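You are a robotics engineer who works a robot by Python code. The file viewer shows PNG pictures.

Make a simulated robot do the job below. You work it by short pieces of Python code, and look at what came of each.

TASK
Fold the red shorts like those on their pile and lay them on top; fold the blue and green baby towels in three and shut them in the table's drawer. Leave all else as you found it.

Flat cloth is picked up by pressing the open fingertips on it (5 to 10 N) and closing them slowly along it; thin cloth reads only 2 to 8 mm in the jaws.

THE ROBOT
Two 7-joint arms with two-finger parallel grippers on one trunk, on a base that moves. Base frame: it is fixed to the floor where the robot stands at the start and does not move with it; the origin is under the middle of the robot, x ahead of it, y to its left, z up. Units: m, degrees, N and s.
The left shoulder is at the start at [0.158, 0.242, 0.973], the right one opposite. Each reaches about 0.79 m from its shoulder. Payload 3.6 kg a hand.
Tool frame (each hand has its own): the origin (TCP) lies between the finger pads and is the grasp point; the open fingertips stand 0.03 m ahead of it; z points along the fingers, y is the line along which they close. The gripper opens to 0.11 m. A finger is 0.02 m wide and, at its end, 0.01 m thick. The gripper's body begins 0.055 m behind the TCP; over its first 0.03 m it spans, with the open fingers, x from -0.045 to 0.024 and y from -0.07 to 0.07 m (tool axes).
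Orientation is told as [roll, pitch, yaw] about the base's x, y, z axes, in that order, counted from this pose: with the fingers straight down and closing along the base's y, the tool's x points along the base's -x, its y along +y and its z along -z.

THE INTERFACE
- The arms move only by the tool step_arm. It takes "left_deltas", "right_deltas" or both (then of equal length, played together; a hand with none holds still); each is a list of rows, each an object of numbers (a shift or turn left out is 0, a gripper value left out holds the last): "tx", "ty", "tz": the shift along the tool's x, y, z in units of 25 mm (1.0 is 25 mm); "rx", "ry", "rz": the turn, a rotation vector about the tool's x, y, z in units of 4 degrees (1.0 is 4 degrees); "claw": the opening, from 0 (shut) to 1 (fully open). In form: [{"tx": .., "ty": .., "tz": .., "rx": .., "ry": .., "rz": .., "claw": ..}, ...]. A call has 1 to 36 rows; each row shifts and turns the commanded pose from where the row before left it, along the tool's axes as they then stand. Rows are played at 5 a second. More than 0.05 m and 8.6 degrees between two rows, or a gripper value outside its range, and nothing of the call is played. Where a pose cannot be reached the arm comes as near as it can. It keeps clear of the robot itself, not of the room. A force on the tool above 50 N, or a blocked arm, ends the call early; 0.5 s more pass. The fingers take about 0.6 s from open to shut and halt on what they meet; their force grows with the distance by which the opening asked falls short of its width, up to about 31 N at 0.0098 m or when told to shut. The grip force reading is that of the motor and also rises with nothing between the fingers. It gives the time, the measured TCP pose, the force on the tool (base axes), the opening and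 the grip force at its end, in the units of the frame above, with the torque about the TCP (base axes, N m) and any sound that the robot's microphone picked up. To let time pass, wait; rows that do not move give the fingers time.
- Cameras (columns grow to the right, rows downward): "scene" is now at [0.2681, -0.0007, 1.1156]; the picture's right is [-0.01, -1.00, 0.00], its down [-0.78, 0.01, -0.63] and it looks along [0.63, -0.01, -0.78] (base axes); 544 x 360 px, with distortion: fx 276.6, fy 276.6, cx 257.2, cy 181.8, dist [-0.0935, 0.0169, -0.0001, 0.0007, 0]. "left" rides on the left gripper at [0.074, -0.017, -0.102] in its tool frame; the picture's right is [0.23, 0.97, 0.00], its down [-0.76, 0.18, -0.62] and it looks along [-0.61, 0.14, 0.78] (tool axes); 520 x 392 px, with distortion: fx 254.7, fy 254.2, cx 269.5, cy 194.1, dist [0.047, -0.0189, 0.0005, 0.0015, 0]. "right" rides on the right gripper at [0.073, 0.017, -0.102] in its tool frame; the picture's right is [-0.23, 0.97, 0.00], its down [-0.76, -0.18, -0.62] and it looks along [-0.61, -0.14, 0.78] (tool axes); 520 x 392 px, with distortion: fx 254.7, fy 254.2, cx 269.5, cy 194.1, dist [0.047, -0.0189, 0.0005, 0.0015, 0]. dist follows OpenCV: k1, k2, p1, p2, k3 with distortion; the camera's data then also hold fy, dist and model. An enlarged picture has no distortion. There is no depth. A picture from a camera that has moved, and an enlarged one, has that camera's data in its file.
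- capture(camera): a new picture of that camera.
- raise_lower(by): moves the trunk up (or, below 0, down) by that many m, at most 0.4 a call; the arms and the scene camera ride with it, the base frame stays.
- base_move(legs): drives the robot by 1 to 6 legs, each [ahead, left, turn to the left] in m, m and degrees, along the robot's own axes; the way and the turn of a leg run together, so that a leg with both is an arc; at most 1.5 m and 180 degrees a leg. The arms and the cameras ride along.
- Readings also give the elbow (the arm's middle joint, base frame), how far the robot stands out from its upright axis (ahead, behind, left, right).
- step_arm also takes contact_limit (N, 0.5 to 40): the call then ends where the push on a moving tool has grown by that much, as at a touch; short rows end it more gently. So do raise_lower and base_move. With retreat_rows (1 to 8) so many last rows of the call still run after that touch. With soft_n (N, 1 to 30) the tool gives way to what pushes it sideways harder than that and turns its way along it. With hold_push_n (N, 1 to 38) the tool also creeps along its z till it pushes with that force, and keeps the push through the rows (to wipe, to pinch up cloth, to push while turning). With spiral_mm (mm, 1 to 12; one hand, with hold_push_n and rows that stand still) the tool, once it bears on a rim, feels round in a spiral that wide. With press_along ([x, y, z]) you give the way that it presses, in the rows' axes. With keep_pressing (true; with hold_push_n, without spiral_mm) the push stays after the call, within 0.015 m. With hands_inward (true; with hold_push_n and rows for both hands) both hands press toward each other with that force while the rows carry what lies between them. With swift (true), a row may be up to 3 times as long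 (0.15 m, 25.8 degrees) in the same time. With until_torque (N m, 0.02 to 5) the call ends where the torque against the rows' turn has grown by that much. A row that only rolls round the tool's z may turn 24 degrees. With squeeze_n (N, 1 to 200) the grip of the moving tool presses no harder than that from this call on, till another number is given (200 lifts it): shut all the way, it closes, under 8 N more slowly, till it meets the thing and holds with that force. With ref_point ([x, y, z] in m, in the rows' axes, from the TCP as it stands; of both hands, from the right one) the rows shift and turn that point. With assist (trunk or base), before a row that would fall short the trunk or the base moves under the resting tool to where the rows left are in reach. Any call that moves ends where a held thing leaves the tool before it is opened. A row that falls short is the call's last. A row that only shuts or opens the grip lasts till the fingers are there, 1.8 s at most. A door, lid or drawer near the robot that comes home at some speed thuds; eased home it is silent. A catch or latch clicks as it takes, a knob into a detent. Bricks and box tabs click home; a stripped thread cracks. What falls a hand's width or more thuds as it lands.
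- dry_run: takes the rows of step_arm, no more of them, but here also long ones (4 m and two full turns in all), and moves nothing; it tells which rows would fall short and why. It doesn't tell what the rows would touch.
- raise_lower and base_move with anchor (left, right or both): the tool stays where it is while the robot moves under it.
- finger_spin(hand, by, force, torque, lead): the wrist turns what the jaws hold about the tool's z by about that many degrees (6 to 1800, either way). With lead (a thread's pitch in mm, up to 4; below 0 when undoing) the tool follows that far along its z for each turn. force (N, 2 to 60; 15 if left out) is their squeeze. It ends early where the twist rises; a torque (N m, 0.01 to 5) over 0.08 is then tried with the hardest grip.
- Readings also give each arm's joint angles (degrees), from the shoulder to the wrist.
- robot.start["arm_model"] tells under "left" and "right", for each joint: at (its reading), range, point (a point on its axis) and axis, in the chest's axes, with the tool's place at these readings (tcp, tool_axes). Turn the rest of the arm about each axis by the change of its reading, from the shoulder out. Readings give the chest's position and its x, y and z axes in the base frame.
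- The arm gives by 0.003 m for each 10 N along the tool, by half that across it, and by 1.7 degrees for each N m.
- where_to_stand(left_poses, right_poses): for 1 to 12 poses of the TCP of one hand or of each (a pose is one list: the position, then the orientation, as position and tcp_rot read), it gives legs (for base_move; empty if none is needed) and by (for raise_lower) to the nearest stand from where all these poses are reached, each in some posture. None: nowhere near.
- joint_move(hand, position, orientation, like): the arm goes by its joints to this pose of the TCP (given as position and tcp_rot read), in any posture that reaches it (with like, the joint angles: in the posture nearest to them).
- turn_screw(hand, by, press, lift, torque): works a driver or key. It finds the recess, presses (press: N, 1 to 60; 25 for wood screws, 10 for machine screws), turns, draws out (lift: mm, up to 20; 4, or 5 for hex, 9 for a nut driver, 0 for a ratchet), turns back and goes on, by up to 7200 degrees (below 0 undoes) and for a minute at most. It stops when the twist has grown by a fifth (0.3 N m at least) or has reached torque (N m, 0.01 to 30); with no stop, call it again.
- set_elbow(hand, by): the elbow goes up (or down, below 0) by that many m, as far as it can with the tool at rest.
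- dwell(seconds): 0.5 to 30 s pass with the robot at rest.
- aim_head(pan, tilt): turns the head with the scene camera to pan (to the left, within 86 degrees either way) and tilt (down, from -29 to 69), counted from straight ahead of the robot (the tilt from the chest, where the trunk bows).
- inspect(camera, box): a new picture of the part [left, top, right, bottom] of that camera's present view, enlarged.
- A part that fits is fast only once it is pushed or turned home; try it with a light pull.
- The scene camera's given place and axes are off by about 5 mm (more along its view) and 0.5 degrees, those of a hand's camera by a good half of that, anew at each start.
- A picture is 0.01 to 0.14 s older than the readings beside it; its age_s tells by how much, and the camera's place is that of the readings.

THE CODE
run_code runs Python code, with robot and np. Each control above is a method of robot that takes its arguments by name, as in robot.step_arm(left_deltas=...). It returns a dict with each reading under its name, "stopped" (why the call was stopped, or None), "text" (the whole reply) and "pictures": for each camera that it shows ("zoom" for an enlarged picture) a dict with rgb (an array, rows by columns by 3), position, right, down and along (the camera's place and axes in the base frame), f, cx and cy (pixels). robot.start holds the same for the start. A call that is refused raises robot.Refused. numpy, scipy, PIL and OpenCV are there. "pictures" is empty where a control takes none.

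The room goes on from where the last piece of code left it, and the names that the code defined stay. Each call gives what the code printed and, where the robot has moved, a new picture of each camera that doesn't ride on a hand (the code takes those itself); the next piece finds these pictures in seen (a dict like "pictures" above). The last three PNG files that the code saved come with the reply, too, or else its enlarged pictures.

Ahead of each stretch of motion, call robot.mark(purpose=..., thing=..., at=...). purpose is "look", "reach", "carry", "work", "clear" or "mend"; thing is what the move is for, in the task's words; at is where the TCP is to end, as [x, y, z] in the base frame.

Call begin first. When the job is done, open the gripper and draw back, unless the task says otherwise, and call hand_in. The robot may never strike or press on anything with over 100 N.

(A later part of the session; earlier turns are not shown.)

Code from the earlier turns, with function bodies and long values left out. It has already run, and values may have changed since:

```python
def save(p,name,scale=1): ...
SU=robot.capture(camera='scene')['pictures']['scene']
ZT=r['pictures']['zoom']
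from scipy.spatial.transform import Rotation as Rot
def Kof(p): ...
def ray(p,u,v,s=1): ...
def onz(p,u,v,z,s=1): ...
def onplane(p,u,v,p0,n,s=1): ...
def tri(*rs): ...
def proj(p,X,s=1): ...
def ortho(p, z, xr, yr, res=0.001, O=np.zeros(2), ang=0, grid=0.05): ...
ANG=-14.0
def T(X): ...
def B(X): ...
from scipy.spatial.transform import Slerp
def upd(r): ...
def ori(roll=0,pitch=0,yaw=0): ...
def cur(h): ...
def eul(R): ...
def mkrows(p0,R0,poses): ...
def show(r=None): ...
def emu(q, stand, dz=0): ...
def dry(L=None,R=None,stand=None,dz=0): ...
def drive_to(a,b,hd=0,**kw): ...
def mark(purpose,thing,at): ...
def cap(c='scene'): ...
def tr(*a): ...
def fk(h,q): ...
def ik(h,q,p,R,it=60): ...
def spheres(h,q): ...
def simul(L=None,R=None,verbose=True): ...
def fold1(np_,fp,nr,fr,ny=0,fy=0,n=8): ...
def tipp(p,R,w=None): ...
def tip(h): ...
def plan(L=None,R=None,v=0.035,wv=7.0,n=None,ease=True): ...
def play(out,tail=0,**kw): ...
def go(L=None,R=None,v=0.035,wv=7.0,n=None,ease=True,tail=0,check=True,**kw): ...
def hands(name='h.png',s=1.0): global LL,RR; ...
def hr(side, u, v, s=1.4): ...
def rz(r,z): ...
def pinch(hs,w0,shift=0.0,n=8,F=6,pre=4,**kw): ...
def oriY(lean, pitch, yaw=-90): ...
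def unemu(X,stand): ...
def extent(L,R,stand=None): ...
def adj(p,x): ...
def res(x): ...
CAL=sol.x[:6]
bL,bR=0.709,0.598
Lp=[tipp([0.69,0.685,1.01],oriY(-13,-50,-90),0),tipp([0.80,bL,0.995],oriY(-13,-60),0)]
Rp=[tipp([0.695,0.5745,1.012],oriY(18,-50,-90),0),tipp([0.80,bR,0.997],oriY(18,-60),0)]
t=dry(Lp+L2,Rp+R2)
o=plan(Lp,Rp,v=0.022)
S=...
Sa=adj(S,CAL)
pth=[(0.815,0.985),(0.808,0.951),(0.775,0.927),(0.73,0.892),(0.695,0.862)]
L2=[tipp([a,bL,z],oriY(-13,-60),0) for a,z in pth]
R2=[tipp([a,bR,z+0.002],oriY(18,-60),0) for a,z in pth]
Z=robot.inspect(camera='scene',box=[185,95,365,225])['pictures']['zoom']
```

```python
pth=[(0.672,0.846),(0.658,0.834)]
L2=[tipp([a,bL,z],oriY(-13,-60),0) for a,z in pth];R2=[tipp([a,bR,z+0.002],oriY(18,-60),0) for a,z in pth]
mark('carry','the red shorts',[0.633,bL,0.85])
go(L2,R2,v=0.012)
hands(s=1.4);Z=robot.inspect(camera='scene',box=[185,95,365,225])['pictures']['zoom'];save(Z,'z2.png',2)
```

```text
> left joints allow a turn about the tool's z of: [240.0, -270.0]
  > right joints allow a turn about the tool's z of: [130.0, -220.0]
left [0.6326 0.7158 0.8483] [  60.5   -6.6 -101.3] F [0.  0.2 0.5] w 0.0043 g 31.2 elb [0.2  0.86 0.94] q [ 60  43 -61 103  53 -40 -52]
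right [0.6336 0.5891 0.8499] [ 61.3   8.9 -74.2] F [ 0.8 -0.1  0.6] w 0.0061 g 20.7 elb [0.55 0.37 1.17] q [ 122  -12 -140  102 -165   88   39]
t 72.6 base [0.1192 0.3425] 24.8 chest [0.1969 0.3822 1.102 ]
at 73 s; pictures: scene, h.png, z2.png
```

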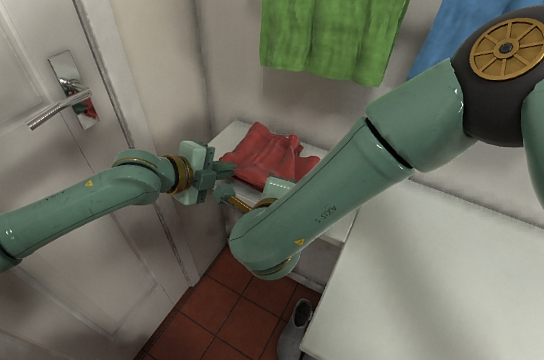

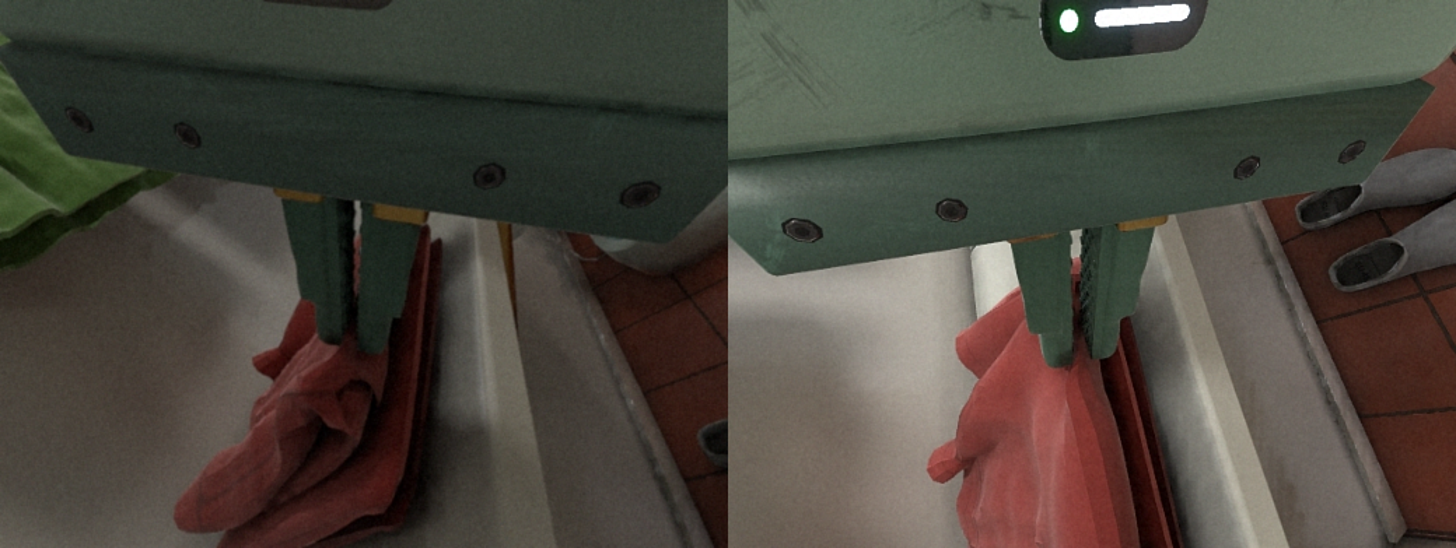

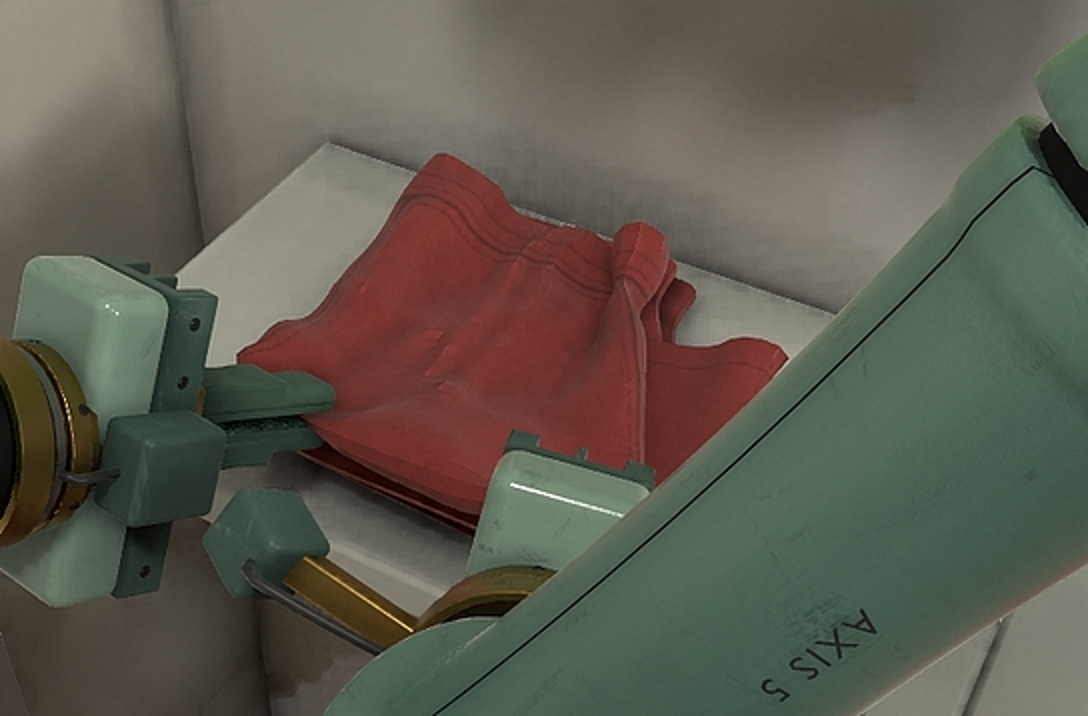

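```python
mark('clear','the red shorts',[0.55,0.66,0.97])
L2=[tipp([0.657,bL,0.836],oriY(-13,-60),0.028),tipp([0.628,bL,0.85],oriY(-13,-60),0.035)]
R2=[tipp([0.657,bR,0.838],oriY(18,-60),0.028),tipp([0.628,bR-0.006,0.852],oriY(18,-60),0.035)]
show(robot.step_arm(left_deltas=[dict(claw=0.12),dict(claw=0.2),dict(claw=0.27)],right_deltas=[dict(claw=0.12),dict(claw=0.2),dict(claw=0.27)]))
L2=[tipp([0.625,bL,0.853],oriY(-13,-60),0.035),tipp([0.58,0.70,0.95],oriY(-20,-55),0.04)]
R2=[tipp([0.625,bR-0.008,0.855],oriY(18,-60),0.035),tipp([0.62,0.36,0.95],oriY(18,-50),0.04)]
extent(L2,R2)
go(L2,R2,v=0.028)
S4=cap();Z=robot.inspect(camera='scene',box=[195,105,345,215])['pictures']['zoom'];save(Z,'z2.png',2);hands(s=1.4)
```

```text
> left joints allow a turn about the tool's z of: [240.0, -270.0]
  > right joints allow a turn about the tool's z of: [130.0, -220.0]
left [0.6326 0.7158 0.8479] [  60.4   -6.7 -100.8] F [0.1 0.2 0.6] w 0.0294 g 0.0 elb [0.2  0.86 0.94] q [ 60  42 -61 103  52 -41 -51]
right [0.6331 0.5891 0.8497] [ 61.2   8.8 -74.3] F [ 0.5 -0.4  0.5] w 0.0302 g 0.0 elb [0.55 0.37 1.17] q [ 122  -12 -140  102 -164   88   39]
t 74.0 base [0.1192 0.3425] 24.8 chest [0.1968 0.3821 1.102 ]
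  left e0.000 bmax 0.93 amax 0.63 zmin 0.87 elb [0.18 0.88 0.95] [ 58  48 -59 112  52 -43 -47]
  left e0.000 bmax 0.96 amax 0.59 zmin 0.96 elb [0.16 0.91 1.02] [ 73  58 -59 122  81 -53 -49]
  right e0.000 bmax 0.65 amax 0.63 zmin 0.87 elb [0.53 0.38 1.19] [ 126  -14 -138  109 -163   92   40]
  right e0.088 bmax 0.44 amax 0.70 zmin 1.01 elb [0.55 0.11 1.3 ] [ 157   32 -147  144 -164   83   36]
DRY: right hand would fall short: row 10, 11, 12, 13 (row 10: joint 4, 5 at its end (1 is at the shoulder); short by 0.004 m and 0.0 degrees; the last pose is in reach with the trunk moved by 0.1 m; with assist the robot looks for a place from which the rows are in reach)
Traceback (most recent call last):
  File "code35", line 9, in <module>
    go(L2,R2,v=0.028)
    ~~^^^^^^^^^^^^^^^
  File "code14", line 47, in go
    if 'every row is in reach' not in t: print('DRY:',t);raise RuntimeError('dry')
                                                         ^^^^^^^^^^^^^^^^^^^^^^^^^
RuntimeError: dry
at 74 s; pictures: scene
```

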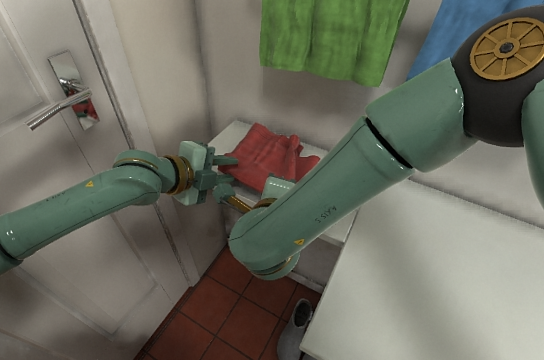

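```python
L2=[tipp([0.625,bL,0.853],oriY(-13,-60),0.035),tipp([0.62,0.69,0.91],oriY(-15,-50),0.04),tipp([0.63,0.66,0.98],oriY(-20,-40),0.04)]
R2=[tipp([0.625,bR-0.008,0.855],oriY(18,-60),0.035),tipp([0.64,0.50,0.91],oriY(20,-42),0.04),tipp([0.68,0.33,0.94],oriY(20,-20),0.04)]
extent(L2,R2)
mark('clear','the red shorts',L2[-1][0])
go(L2,R2,v=0.03)
S4=cap();Z=robot.inspect(camera='scene',box=[195,105,345,215])['pictures']['zoom'];save(Z,'z2.png',2);hands(s=1.4)
```

```text
left e0.000 bmax 0.93 amax 0.63 zmin 0.87 elb [0.18 0.88 0.95] [ 58  48 -59 112  52 -43 -47]
  left e0.000 bmax 0.94 amax 0.63 zmin 0.94 elb [0.21 0.89 0.99] [ 73  47 -62 114  74 -62 -41]
  left e0.000 bmax 0.93 amax 0.64 zmin 0.99 elb [0.26 0.88 1.05] [ 89  40 -63 106  99 -78 -38]
  right e0.000 bmax 0.65 amax 0.63 zmin 0.87 elb [0.53 0.38 1.19] [ 126  -14 -138  109 -163   92   40]
  right e0.000 bmax 0.55 amax 0.65 zmin 0.95 elb [0.58 0.22 1.25] [ 138   16 -132  128 -152   74   34]
  right e0.000 bmax 0.38 amax 0.72 zmin 1.01 elb [ 0.54 -0.01  1.23] [ 158   58 -147  130 -109   55  -16]
  > left joints allow a turn about the tool's z of: [130.0, -210.0]
  > right joints allow a turn about the tool's z of: [200.0, -150.0]
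left [0.6112 0.6702 1.0015] [  41.6  -14.9 -103.6] F [ 0.1 -0.2  0.5] w 0.0384 g 0.1 elb [0.26 0.88 1.05] q [ 90  40 -64 106 100 -78 -38]
right [0.6693 0.3195 0.9668] [ 21.2  19.  -82.8] F [ 0.2 -0.1  0.2] w 0.0412 g 0.1 elb [ 0.55 -0.03  1.17] q [ 142   67 -125  130 -117   70  -23]
t 77.3 base [0.1192 0.3424] 24.8 chest [0.1973 0.3824 1.1004]
at 77 s; pictures: scene, z2.png, h.png
```

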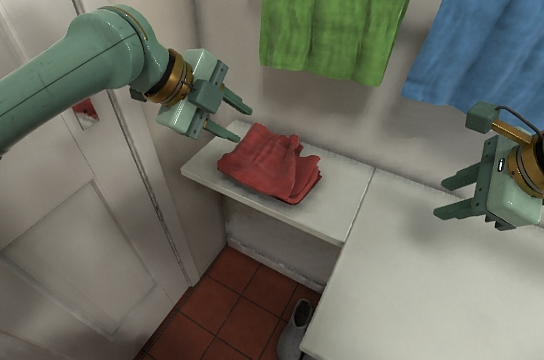

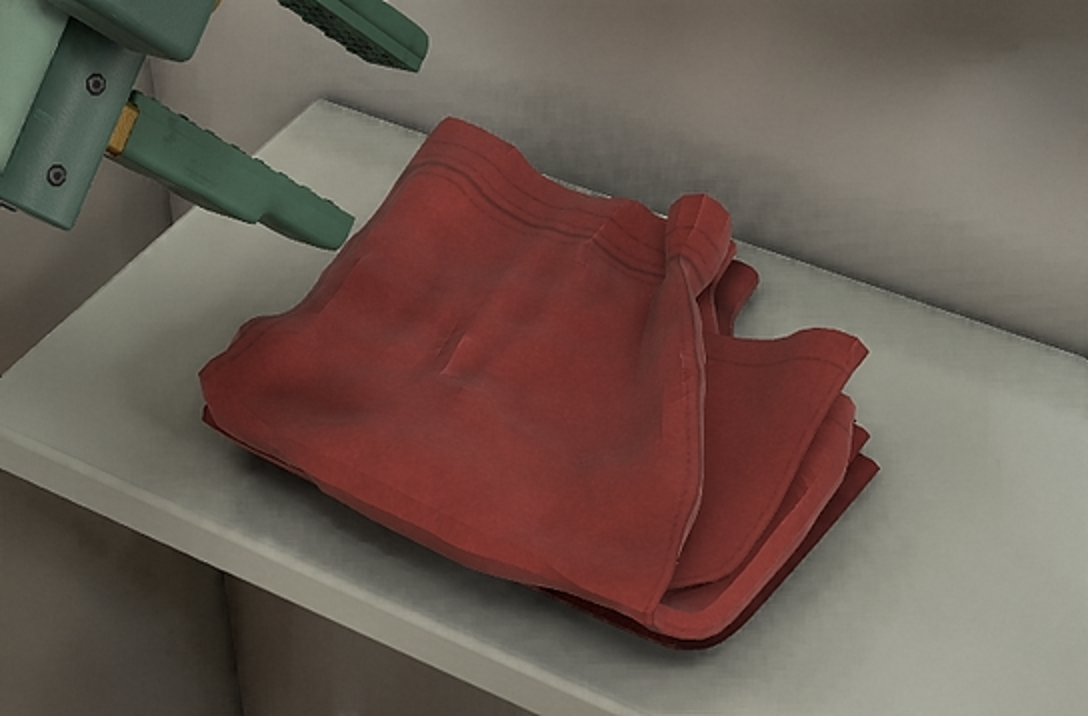

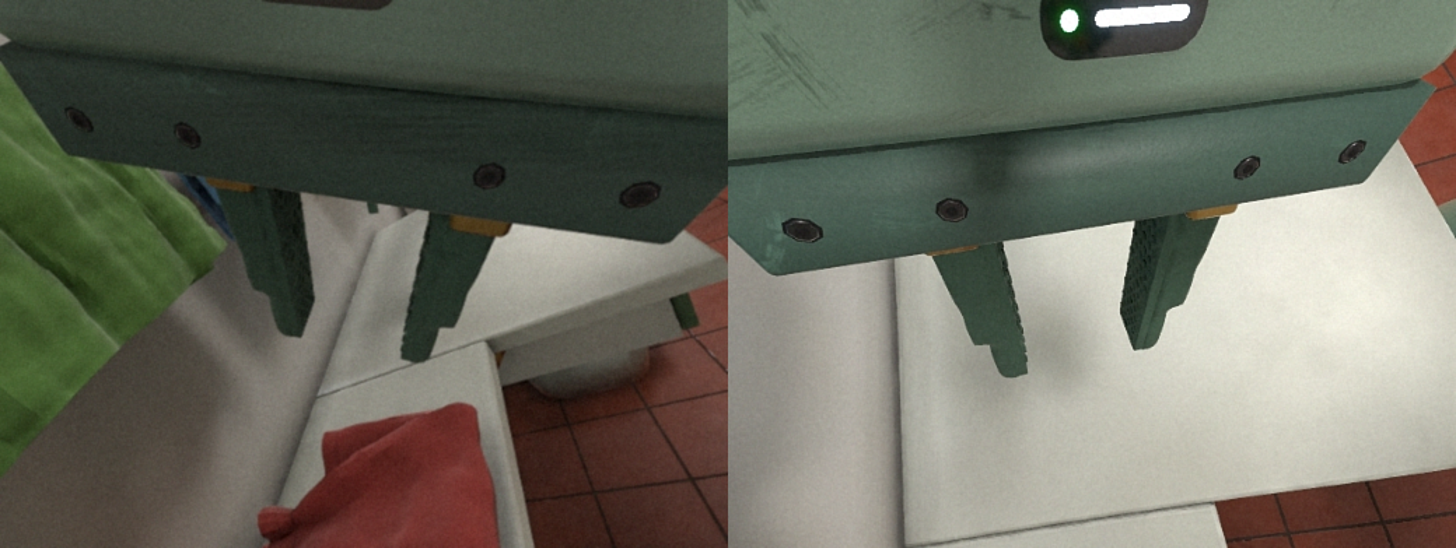

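```python
Za=adj(Z,CAL);S4a=adj(S4,CAL)
print('curl',tr(hr('l',264,515),ray(Za,700,197,2)))
print('hem corner',tr(hr('l',324,433),ray(Za,867,350,2)))
print('crease R',tr(hr('l',472,406),ray(Za,690,632,2)))
for b in(0.73,0.745):print('waist L',T(onplane(Za,448,118,B([0,b,0]),B([0,1,0]),2)),T(onplane(Za,200,375,B([0,b+0.01,0]),B([0,1,0]),2)))
ortho(Za,0.835,(0.58,0.92),(0.45,0.85),res=0.0005,ang=ANG).save('o1.png')
save(S4,'s.png',2)
```

```text
curl (array([0.8246, 0.6366, 0.8416]), [0.0022, 0.0022])
hem corner (array([0.7979, 0.5559, 0.8245]), [0.0006, 0.0006])
crease R (array([0.6503, 0.5582, 0.8142]), [0.0032, 0.0032])
waist L [0.7982 0.73   0.8628] [0.65   0.74   0.8435]
waist L [0.8237 0.745  0.8431] [0.6672 0.755  0.8234]
at 77 s; pictures: o1.png, s.png
```

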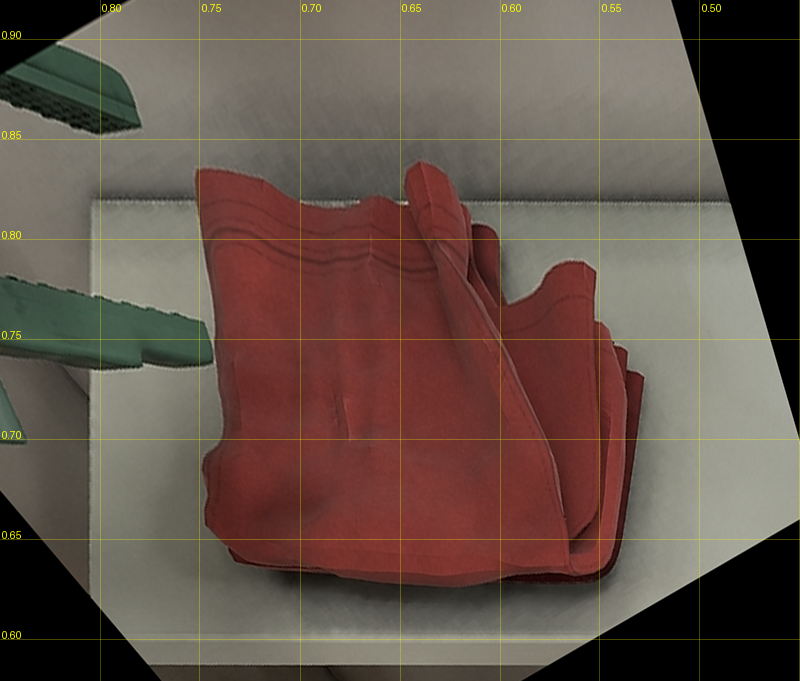

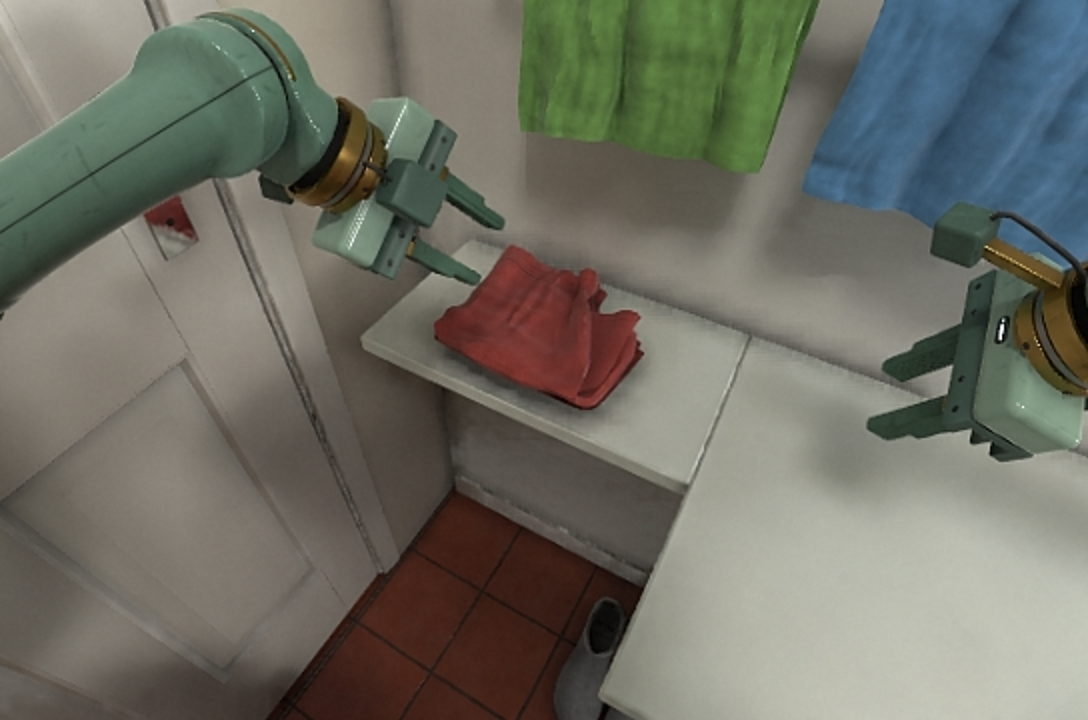

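```python
def capc(): return adj(cap(),CAL)
SUa=adj(SU,CAL);ZTa=adj(ZT,CAL)
print('gBL',tr(ray(S4a,520,130,2),ray(ZTa,97,497,2)),'gBR',tr(ray(S4a,760,172,2),ray(ZTa,421,508,2),hr('l',226,248)))
print('bBL',tr(ray(S4a,804,190,2),ray(ZTa,473,525,2)))
for n,(u,v,a) in dict(gBRb=(445,512,0.83),gTL=(88,195,0.80),gTop=(430,165,0.81),rail=(460,196,0.81)).items():print(n,T(onplane(ZTa,u,v,B([a,0,0]),B([1,0,0]),2)))
def frame(d,y=(1,0,0)):
    d=np.array(d,float);d/=np.linalg.norm(d);y=np.array(y,float);y=y-d*(y@d);y/=np.linalg.norm(y)
    return np.array([np.cross(y,d),y,d]).T
def Ry(t): return Rot.from_euler('y',t,degrees=True).as_matrix()
print(cur('left')[1],cur('right')[1])
gL=frame([0.64,-0.68,-0.35]);gR=frame([0.55,0.76,-0.33])
eL=np.array([0.79,0.705,1.05]);eR=np.array([0.792,0.476,1.05])
Lp=[tipp(eL-0.04*gL[:,2],gL),tipp(eL+0.025*gL[:,2],gL),tipp([0.66,0.66,1.17],Ry(30)@gL),tipp([0.56,0.60,1.28],Ry(45)@gL)]
Rp=[tipp(eR-0.04*gR[:,2],gR),tipp(eR+0.025*gR[:,2],gR),tipp([0.66,0.47,1.17],Ry(30)@gR),tipp([0.56,0.41,1.28],Ry(45)@gR)]
print(dry(Lp,Rp));extent(Lp,Rp)
```

```text
gBL (array([0.7871, 0.7128, 1.0134]), [0.0001, 0.0001]) gBR (array([0.8014, 0.4804, 1.023 ]), [0.0007, 0.0007, 0.0006])
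bBL (array([0.7932, 0.4402, 1.0205]), [0.001, 0.001])
gBRb [0.83   0.4862 1.0132]
gTL [0.8    0.723  1.2015]
gTop [0.81   0.4753 1.2173]
rail [0.81  0.456 1.2  ]
[[ 0.2272  0.767   0.6001]
 [ 0.9393 -0.0099 -0.343 ]
 [-0.2571  0.6416 -0.7227]] [[-0.1185  0.9397  0.3207]
 [ 0.9381  0.      0.3465]
 [ 0.3256  0.3419 -0.8815]]
every row is in reach
  left e0.000 bmax 0.93 amax 0.78 zmin 1.01 elb [0.35 0.81 1.07] [ 95  19 -49  42 136 -80 -55]
  left e0.000 bmax 0.89 amax 0.82 zmin 1.03 elb [0.39 0.75 1.08] [ 98   6 -49  25 134 -78 -64]
  left e0.000 bmax 0.88 amax 0.69 zmin 1.04 elb [0.33 0.83 1.16] [ 114   25  -63   60  151 -102    0]
  left e0.010 bmax 0.85 amax 0.62 zmin 1.04 elb [0.34 0.79 1.21] [ 121   16  -43   62  164 -136   50]
  right e0.000 bmax 0.46 amax 0.78 zmin 1.04 elb [ 0.57 -0.    1.14] [ 123   63 -105  120 -145   36   37]
  right e0.000 bmax 0.51 amax 0.82 zmin 1.04 elb [0.6  0.05 1.14] [ 117   53 -104  108 -150   33   42]
  right e0.000 bmax 0.48 amax 0.69 zmin 1.04 elb [0.56 0.02 1.23] [ 145   55 -100  117  -96   57   28]
  right e0.000 bmax 0.42 amax 0.63 zmin 1.04 elb [ 0.52 -0.    1.26] [160  56 -91 111 -75  81  24]
at 77 s; pictures: scene
```

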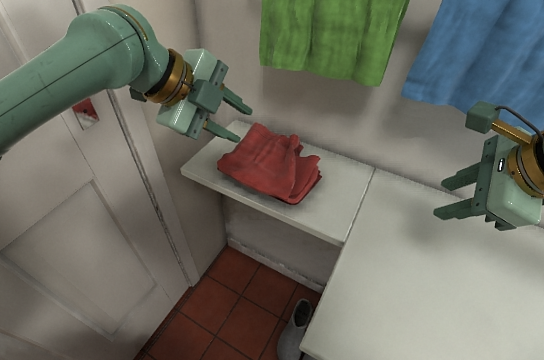

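```python
gL=frame([0.66,-0.63,-0.40]);gR=frame([0.55,0.76,-0.33])
eL=np.array([0.787,0.712,1.040]);eR=np.array([0.797,0.480,1.048])
Lp=[tipp([0.70,0.715,1.04],Slerp([0,1],Rot.from_matrix([cur('left')[1],gL]))(0.65).as_matrix(),0.036),tipp(eL-0.028*gL[:,2]+[-0.006,0,0],gL,0.036)]
Rp=[tipp([0.725,0.40,1.02],Slerp([0,1],Rot.from_matrix([cur('right')[1],gR]))(0.65).as_matrix(),0.036),tipp(eR-0.03*gR[:,2]+[-0.008,0,0],gR,0.036)]
extent(Lp,Rp)
mark('reach','the green baby towel',Lp[-1][0])
go(Lp,Rp,wv=8)
hands(s=1.4);S=capc();save(S,'s.png',2)
```

```text
left e0.000 bmax 0.92 amax 0.71 zmin 1.00 elb [0.29 0.86 1.05] [ 91  33 -55  76 122 -75 -48]
  left e0.000 bmax 0.92 amax 0.77 zmin 1.01 elb [0.34 0.82 1.06] [ 93  21 -51  50 130 -76 -54]
  right e0.000 bmax 0.41 amax 0.75 zmin 1.04 elb [ 0.55 -0.03  1.16] [ 134   69 -114  127 -125   46    9]
  right e0.000 bmax 0.47 amax 0.78 zmin 1.04 elb [0.58 0.01 1.14] [ 121   61 -105  119 -148   36   39]
  > left joints allow a turn about the tool's z of: [120.0, -240.0]
  > right joints allow a turn about the tool's z of: [200.0, -240.0]
left [0.7417 0.7483 1.0642] [ 41.7 -57.6 -90. ] F [ 0.6 -0.3  1.3] w 0.0354 g 0.0 elb [0.34 0.82 1.06] q [ 92  21 -49  51 128 -76 -53]
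right [0.7562 0.4341 1.0674] [ 33.6  66.3 -90.2] F [ 0.2 -0.4  0.3] w 0.0352 g 0.1 elb [0.58 0.01 1.14] q [ 120   61 -103  119 -148   37   38]
t 79.6 base [0.1192 0.3424] 24.8 chest [0.1966 0.3819 1.1016]
at 80 s; pictures: scene, h.png, s.png
```

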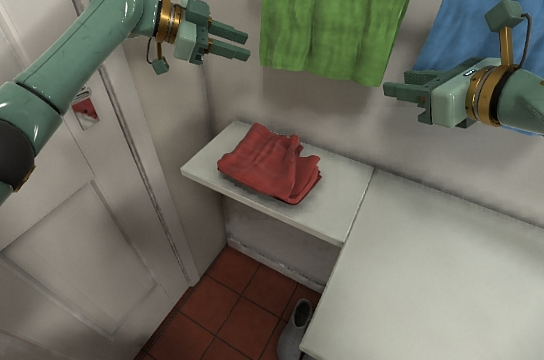

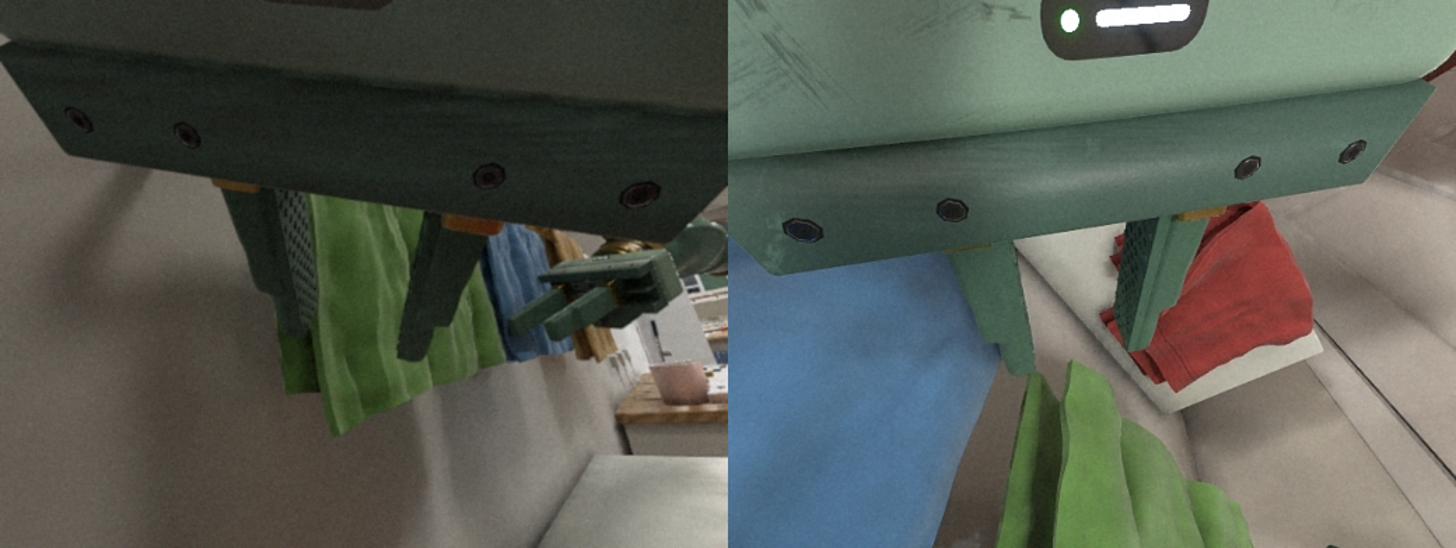

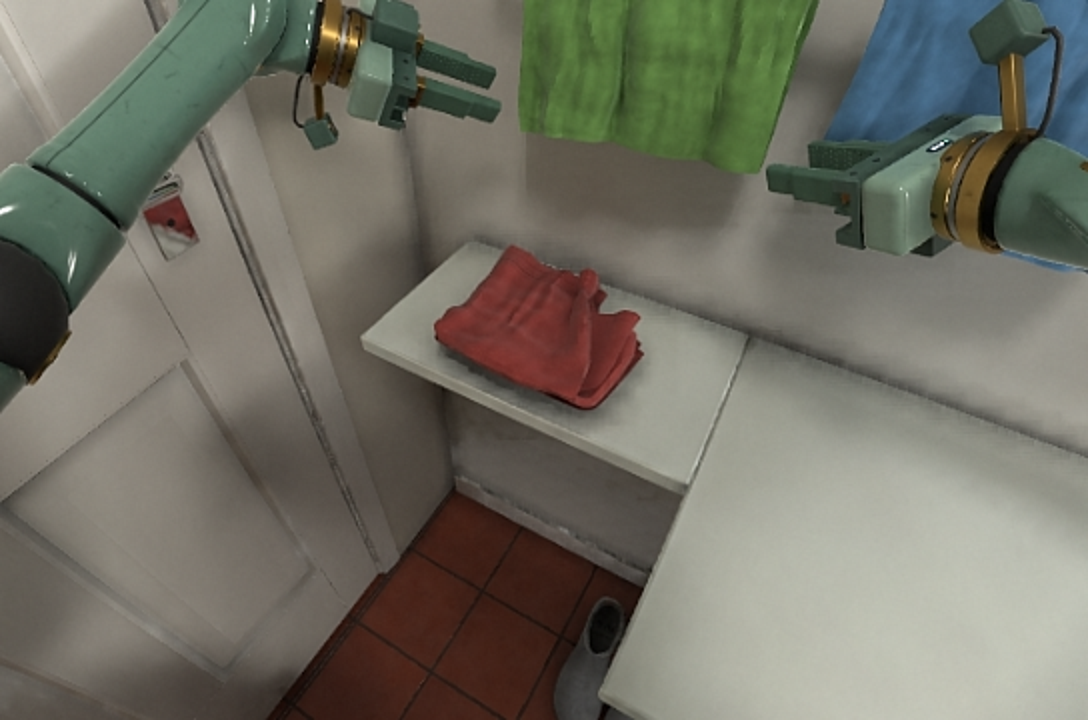

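```python
def intool(h,X):
    p,R=cur(h);return R.T@(np.array(X)-tip(h))
for n,h,rs in [('gBL','left',(hr('l',335,435),ray(S,520,130,2))),('gBR','right',(hr('r',1072,360),ray(S,760,172,2))),('gBRb','right',(hr('r',1034,372),ray(ZTa,445,512,2)))]:
    X,e=tr(*rs);print(n,X,e,'tool',intool(h,X))
for b in(0.705,0.715,0.725):
    f=lambda r:(lambda o,w:T(o+w*np.dot(B([0,b,0])-o,B([0,1,0]))/np.dot(w,B([0,1,0]))))(*r)
    print(b,'back BL',f(hr('l',286,394)),'front',f(hr('l',335,435)),f(hr('l',318,350)),f(hr('l',312,280)))
for b in(0.475,0.482,0.49):
    f=lambda r:(lambda o,w:T(o+w*np.dot(B([0,b,0])-o,B([0,1,0]))/np.dot(w,B([0,1,0]))))(*r)
    print(b,'back BR',f(hr('r',1034,372)),f(hr('r',1018,440)),'front',f(hr('r',1072,360)),f(hr('r',1063,410)),f(hr('r',1060,470)))
print(tip('left'),tip('right'))
```

```text
gBL [0.7941 0.7166 1.0093] [0.0017, 0.0017] tool [0.0294 0.0017 0.0468]
gBR [0.7969 0.4828 1.031 ] [0.0058, 0.0058] tool [-0.0137  0.0009  0.0418]
gBRb [0.8414 0.4984 1.0095] [0.003, 0.003] tool [-0.0271  0.0252  0.0856]
0.705 back BL [0.8419 0.705  1.028 ] front [0.8052 0.705  1.0052] [0.8096 0.705  1.049 ] [0.8069 0.705  1.0886]
0.715 back BL [0.8288 0.715  1.0286] front [0.7948 0.715  1.0075] [0.7989 0.715  1.048 ] [0.7964 0.715  1.0848]
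0.725 back BL [0.8157 0.725  1.0292] front [0.7844 0.725  1.0097] [0.7882 0.725  1.0471] [0.7859 0.725  1.081 ]
0.475 back BR [0.8134 0.475  1.0441] [0.8166 0.475  1.08  ] front [0.7893 0.475  1.0497] [0.7931 0.475  1.0757] [0.7929 0.475  1.1005]
0.482 back BR [0.8206 0.482  1.0349] [0.824  0.482  1.0734] front [0.7947 0.482  1.0409] [0.7988 0.482  1.0688] [0.7986 0.482  1.0953]
0.49 back BR [0.8287 0.49   1.0243] [0.8325 0.49   1.0658] front [0.8009 0.49   1.0308] [0.8053 0.49   1.0608] [0.8052 0.49   1.0894]
[0.7617 0.7294 1.0522] [0.7729 0.457  1.0574]
at 80 s; pictures: none, as the robot has not moved
```

```python
cL=np.array([0.791,0.704,1.038]);cR=np.array([0.794,0.4985,1.052])
Lp=[tipp(cL-0.015*gL[:,2],gL),tipp(cL+0.028*gL[:,2],gL)];Rp=[tipp(cR-0.015*gR[:,2],gR),tipp(cR+0.026*gR[:,2],gR)]
mark('reach','the green baby towel',Lp[-1][0])
go(Lp,Rp,v=0.012)
hands(s=1.4)
```

```text
> left joints allow a turn about the tool's z of: [110.0, -240.0]
  > right joints allow a turn about the tool's z of: [200.0, -240.0]
left [0.7902 0.7057 1.0382] [ 41.5 -57.6 -90. ] F [ 0.6 -0.2  1. ] w 0.0354 g 0.1 elb [0.39 0.76 1.07] q [ 95   8 -49  33 126 -73 -62]
right [0.7919 0.4955 1.0536] [ 33.6  66.2 -90.2] F [0.1 0.  0. ] w 0.0352 g 0.1 elb [0.61 0.07 1.14] q [ 116   48 -103  105 -150   35   42]
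t 82.2 base [0.1192 0.3425] 24.8 chest [0.1979 0.3822 1.0997]
at 83 s; pictures: scene, h.png
```

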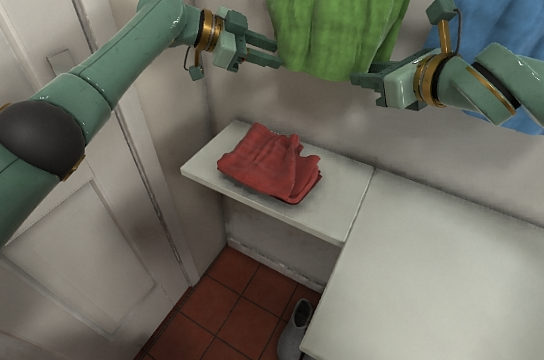

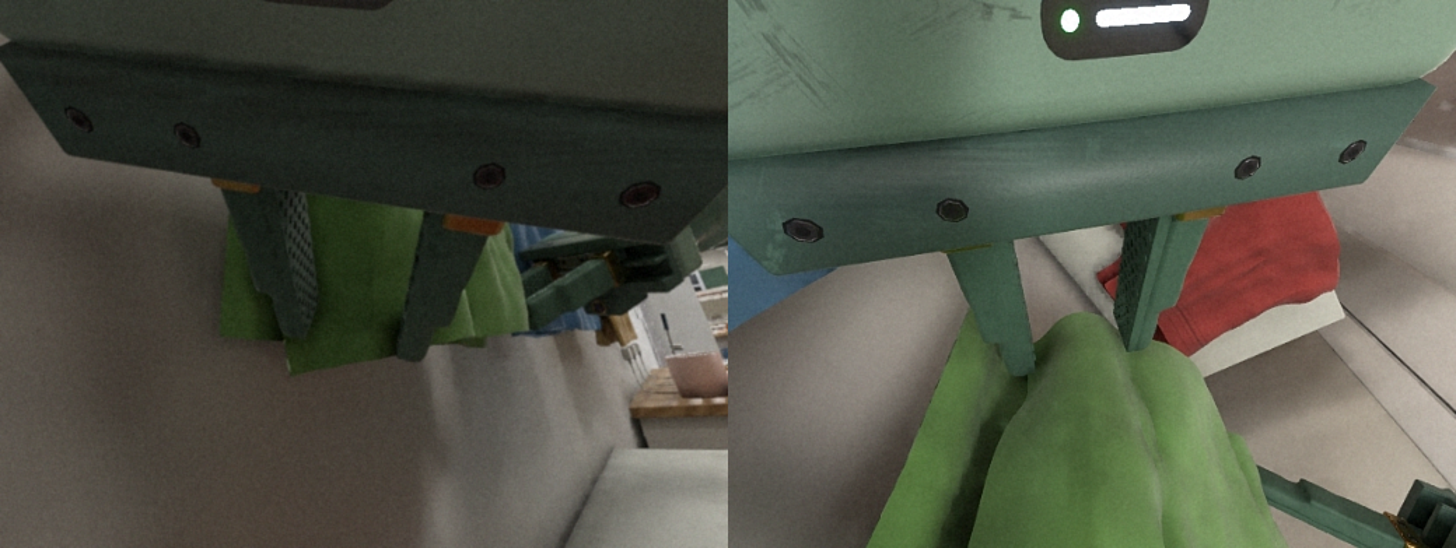

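```python
Lp=[tipp(cL-0.028*gL[:,2]+[0.007,0,0],gL,0.046)];Rp=[tipp(cR-0.032*gR[:,2]+[0.007,0,0],gR,0.046)]
mark('mend','the green baby towel',Lp[-1][0])
go(Lp,Rp,v=0.015,tail=3)
hands(s=1.4);S=capc();save(S,'s.png',2)
```

```text
> left joints allow a turn about the tool's z of: [120.0, -240.0]
  > right joints allow a turn about the tool's z of: [200.0, -240.0]
left [0.7598 0.7408 1.0614] [ 41.3 -57.6 -89.7] F [ 0.8 -0.4  1.2] w 0.0464 g 0.1 elb [0.36 0.8  1.07] q [ 94  16 -48  43 127 -77 -56]
right [0.7674 0.4505 1.072 ] [ 33.8  66.7 -89.6] F [ 0.4 -0.3  0.1] w 0.0461 g 0.0 elb [0.59 0.03 1.15] q [ 121   57 -104  115 -147   35   39]
t 84.6 base [0.1192 0.3425] 24.8 chest [0.1971 0.3818 1.1016]
at 86 s; pictures: scene, h.png, s.png
```

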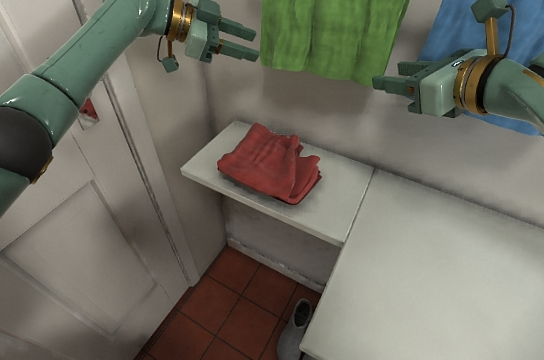

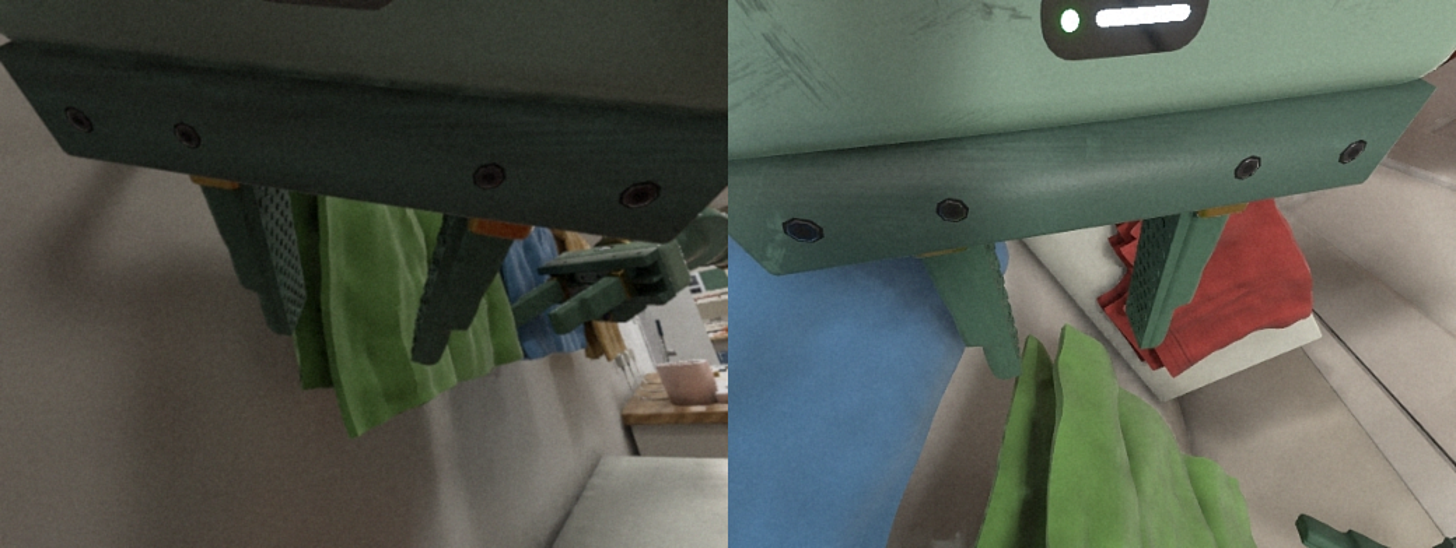

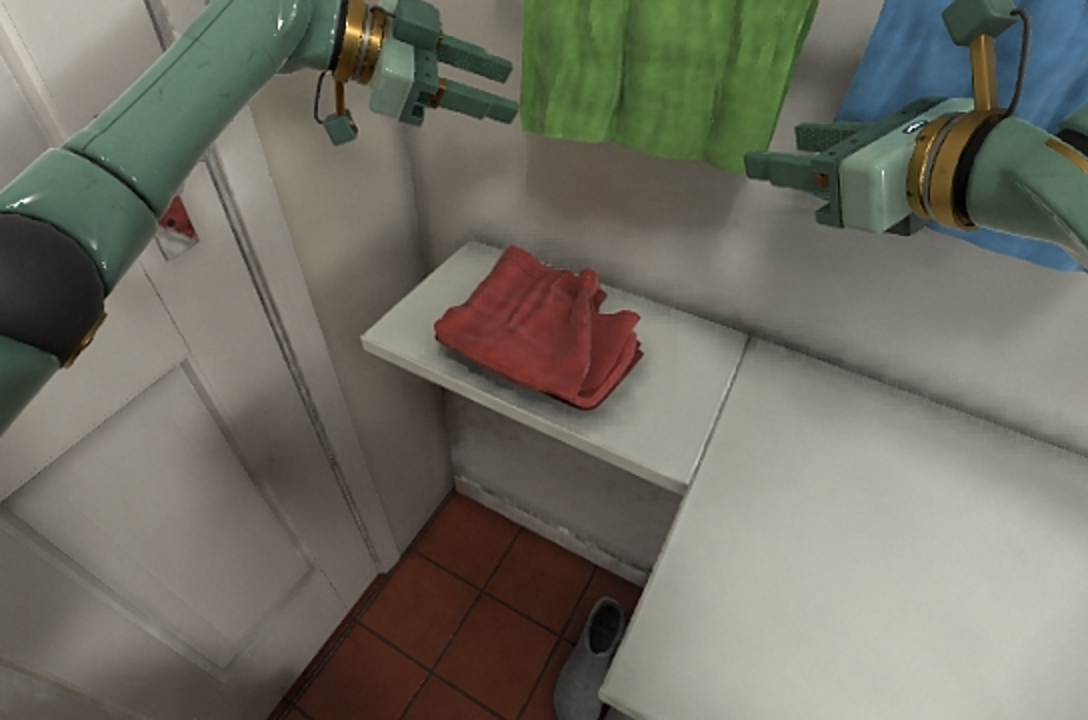

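```python
def onb(r,b):
    o,w=r;o=T(o);w=T(w);return o+w*(b-o[1])/w[1]
for h,s,bs,pts in[('left','l',(0.712,0.72),dict(f0=(353,437),f1=(336,370),f2=(328,320),b0=(302,388),b1=(298,350))),('right','r',(0.483,0.49),dict(f0=(1064,326),f1=(1056,370),f2=(1052,410),b0=(1029,338),b1=(1018,385)))]:
    for b in bs:
        for n,(u,v) in pts.items():
            X=onb(hr(s,u,v),b);print(h,b,n,X,intool(h,X))
print(tr(hr('l',353,437),ray(S,522,131,2)),tr(hr('l',524,359),hr('r',1064,326)))
```

```text
left 0.712 f0 [0.7961 0.712  1.006 ] [ 0.0313 -0.0087  0.0345]
left 0.712 f1 [0.8008 0.712  1.035 ] [0.0068 0.0051 0.026 ]
left 0.712 f2 [0.8015 0.712  1.0588] [-0.0134  0.0141  0.0169]
left 0.712 b0 [0.8265 0.712  1.029 ] [0.0117 0.0222 0.0454]
left 0.712 b1 [0.8262 0.712  1.048 ] [-0.0043  0.0288  0.0376]
left 0.72 f0 [0.7885 0.72   1.0078] [ 0.034  -0.0092  0.0237]
left 0.72 f1 [0.7929 0.72   1.0349] [0.0111 0.0037 0.0157]
left 0.72 f2 [0.7936 0.72   1.0572] [-0.0077  0.0121  0.0072]
left 0.72 b0 [0.8169 0.72   1.0294] [0.0157 0.0197 0.0339]
left 0.72 b1 [0.8167 0.72   1.0472] [0.0007 0.0258 0.0266]
right 0.483 f0 [0.7981 0.483  1.0399] [-0.0167  0.0021  0.0224]
right 0.483 f1 [0.8011 0.483  1.067 ] [0.0082 0.0106 0.0151]
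right 0.483 f2 [0.8015 0.483  1.0871] [0.0266 0.0154 0.0088]
right 0.483 b0 [0.8215 0.483  1.0336] [-0.0225  0.0203  0.0373]
right 0.483 b1 [0.8232 0.483  1.0642] [0.0055 0.0284 0.0282]
right 0.49 f0 [0.8038 0.49   1.0292] [-0.0238  0.001   0.0344]
right 0.49 f1 [0.807  0.49   1.0585] [0.0031 0.0102 0.0265]
right 0.49 f2 [0.8075 0.49   1.0801] [0.023  0.0153 0.0197]
right 0.49 b0 [0.8291 0.49   1.0225] [-0.03    0.0206  0.0505]
right 0.49 b1 [0.8308 0.49   1.0554] [0.0002 0.0294 0.0407]
(array([0.7946, 0.7146, 1.0083]), [0.0019, 0.0019]) (array([0.7959, 0.4873, 1.0248]), [0.0094, 0.0094])
at 86 s; pictures: none, as the robot has not moved
```

```python
def tl(h,R,v): return tip(h)+R@np.array(v)
Lp=[tipp(tl('left',gL,v),gL) for v in[(0.002,-0.001,0.021),(0.002,-0.007,0.033),(0.002,-0.009,0.05)]]
Rp=[tipp(tl('right',gR,v),gR) for v in[(0,-0.001,0.022),(0,-0.006,0.034),(0,-0.008,0.05)]]
mark('reach','the green baby towel',Lp[-1][0])
go(Lp,Rp,v=0.009)
hands(s=1.4)
```

```text
> left joints allow a turn about the tool's z of: [110.0, -240.0]
  > right joints allow a turn about the tool's z of: [200.0, -240.0]
left [0.7856 0.7052 1.0367] [ 41.3 -57.6 -89.7] F [ 0.4 -0.3  1.5] w 0.0464 g 0.1 elb [0.38 0.77 1.06] q [ 94  10 -48  36 124 -73 -60]
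right [0.7883 0.4933 1.0539] [ 33.5  66.7 -90.3] F [ 0.2 -0.5  0.3] w 0.0461 g 0.1 elb [0.61 0.07 1.14] q [ 115   49 -101  106 -151   35   42]
t 87.6 base [0.1192 0.3425] 24.8 chest [0.1969 0.382  1.1016]
at 89 s; pictures: scene, h.png
```

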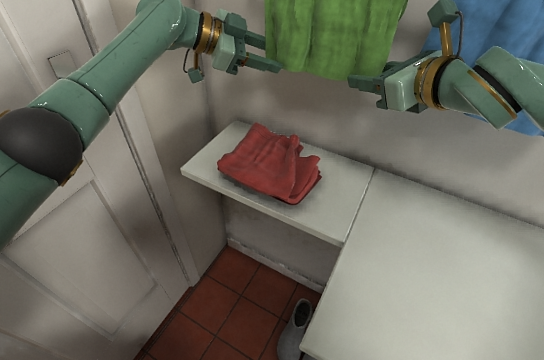

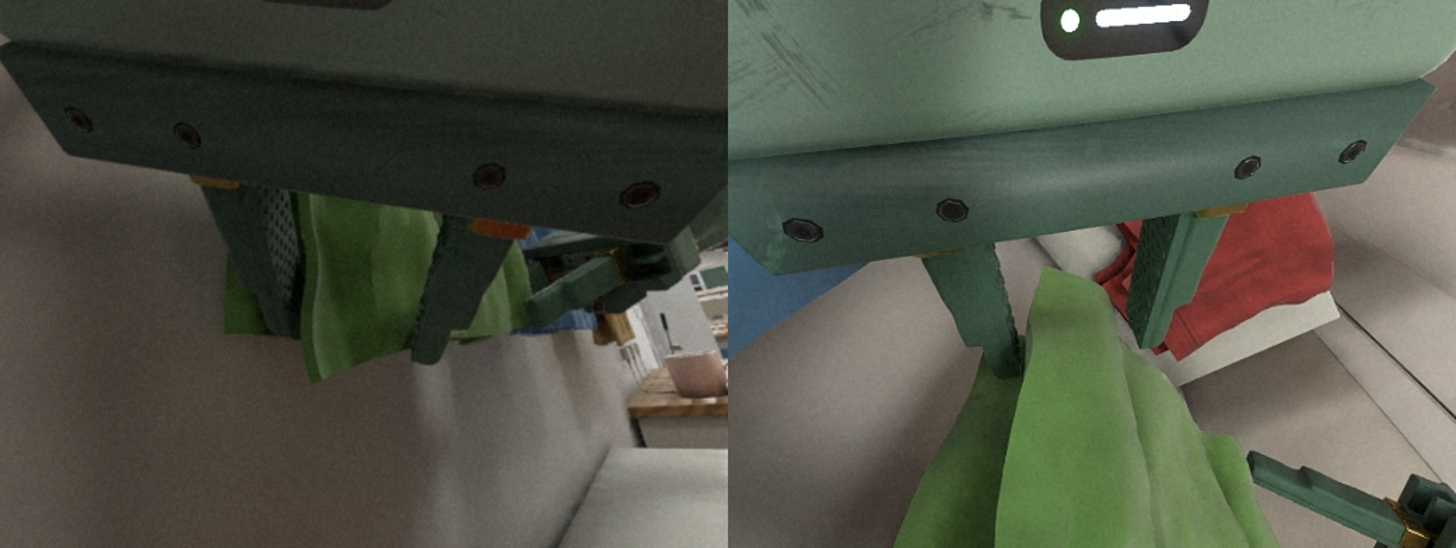

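```python
mark('work','the green baby towel',cur('left')[0])
rows=[dict(ty=0.04,tz=0.02,claw=0.046*(1-(i+1)/5)/0.11) for i in range(5)]+[dict(claw=0.0)]*2
show(robot.step_arm(left_deltas=rows,right_deltas=rows))
hands(s=1.4);print(tip('left'),tip('right'))
```

```text
> left joints allow a turn about the tool's z of: [110.0, -240.0]
  > right joints allow a turn about the tool's z of: [200.0, -240.0]
left [0.7916 0.7062 1.0375] [ 41.9 -57.5 -90.3] F [ 0.6 -0.   1.5] w 0.0032 g 31.1 elb [0.39 0.76 1.07] q [ 95   7 -47  31 125 -74 -63]
right [0.7938 0.4921 1.0542] [ 33.2  66.6 -90.5] F [ 0.1 -0.5  0.3] w 0.0038 g 10.4 elb [0.61 0.07 1.14] q [ 115   49 -102  105 -150   34   41]
t 90.2 base [0.1192 0.3425] 24.8 chest [0.1971 0.3819 1.1016]
[0.8115 0.6872 1.0255] [0.8105 0.515  1.0442]
at 91 s; pictures: scene, h.png
```

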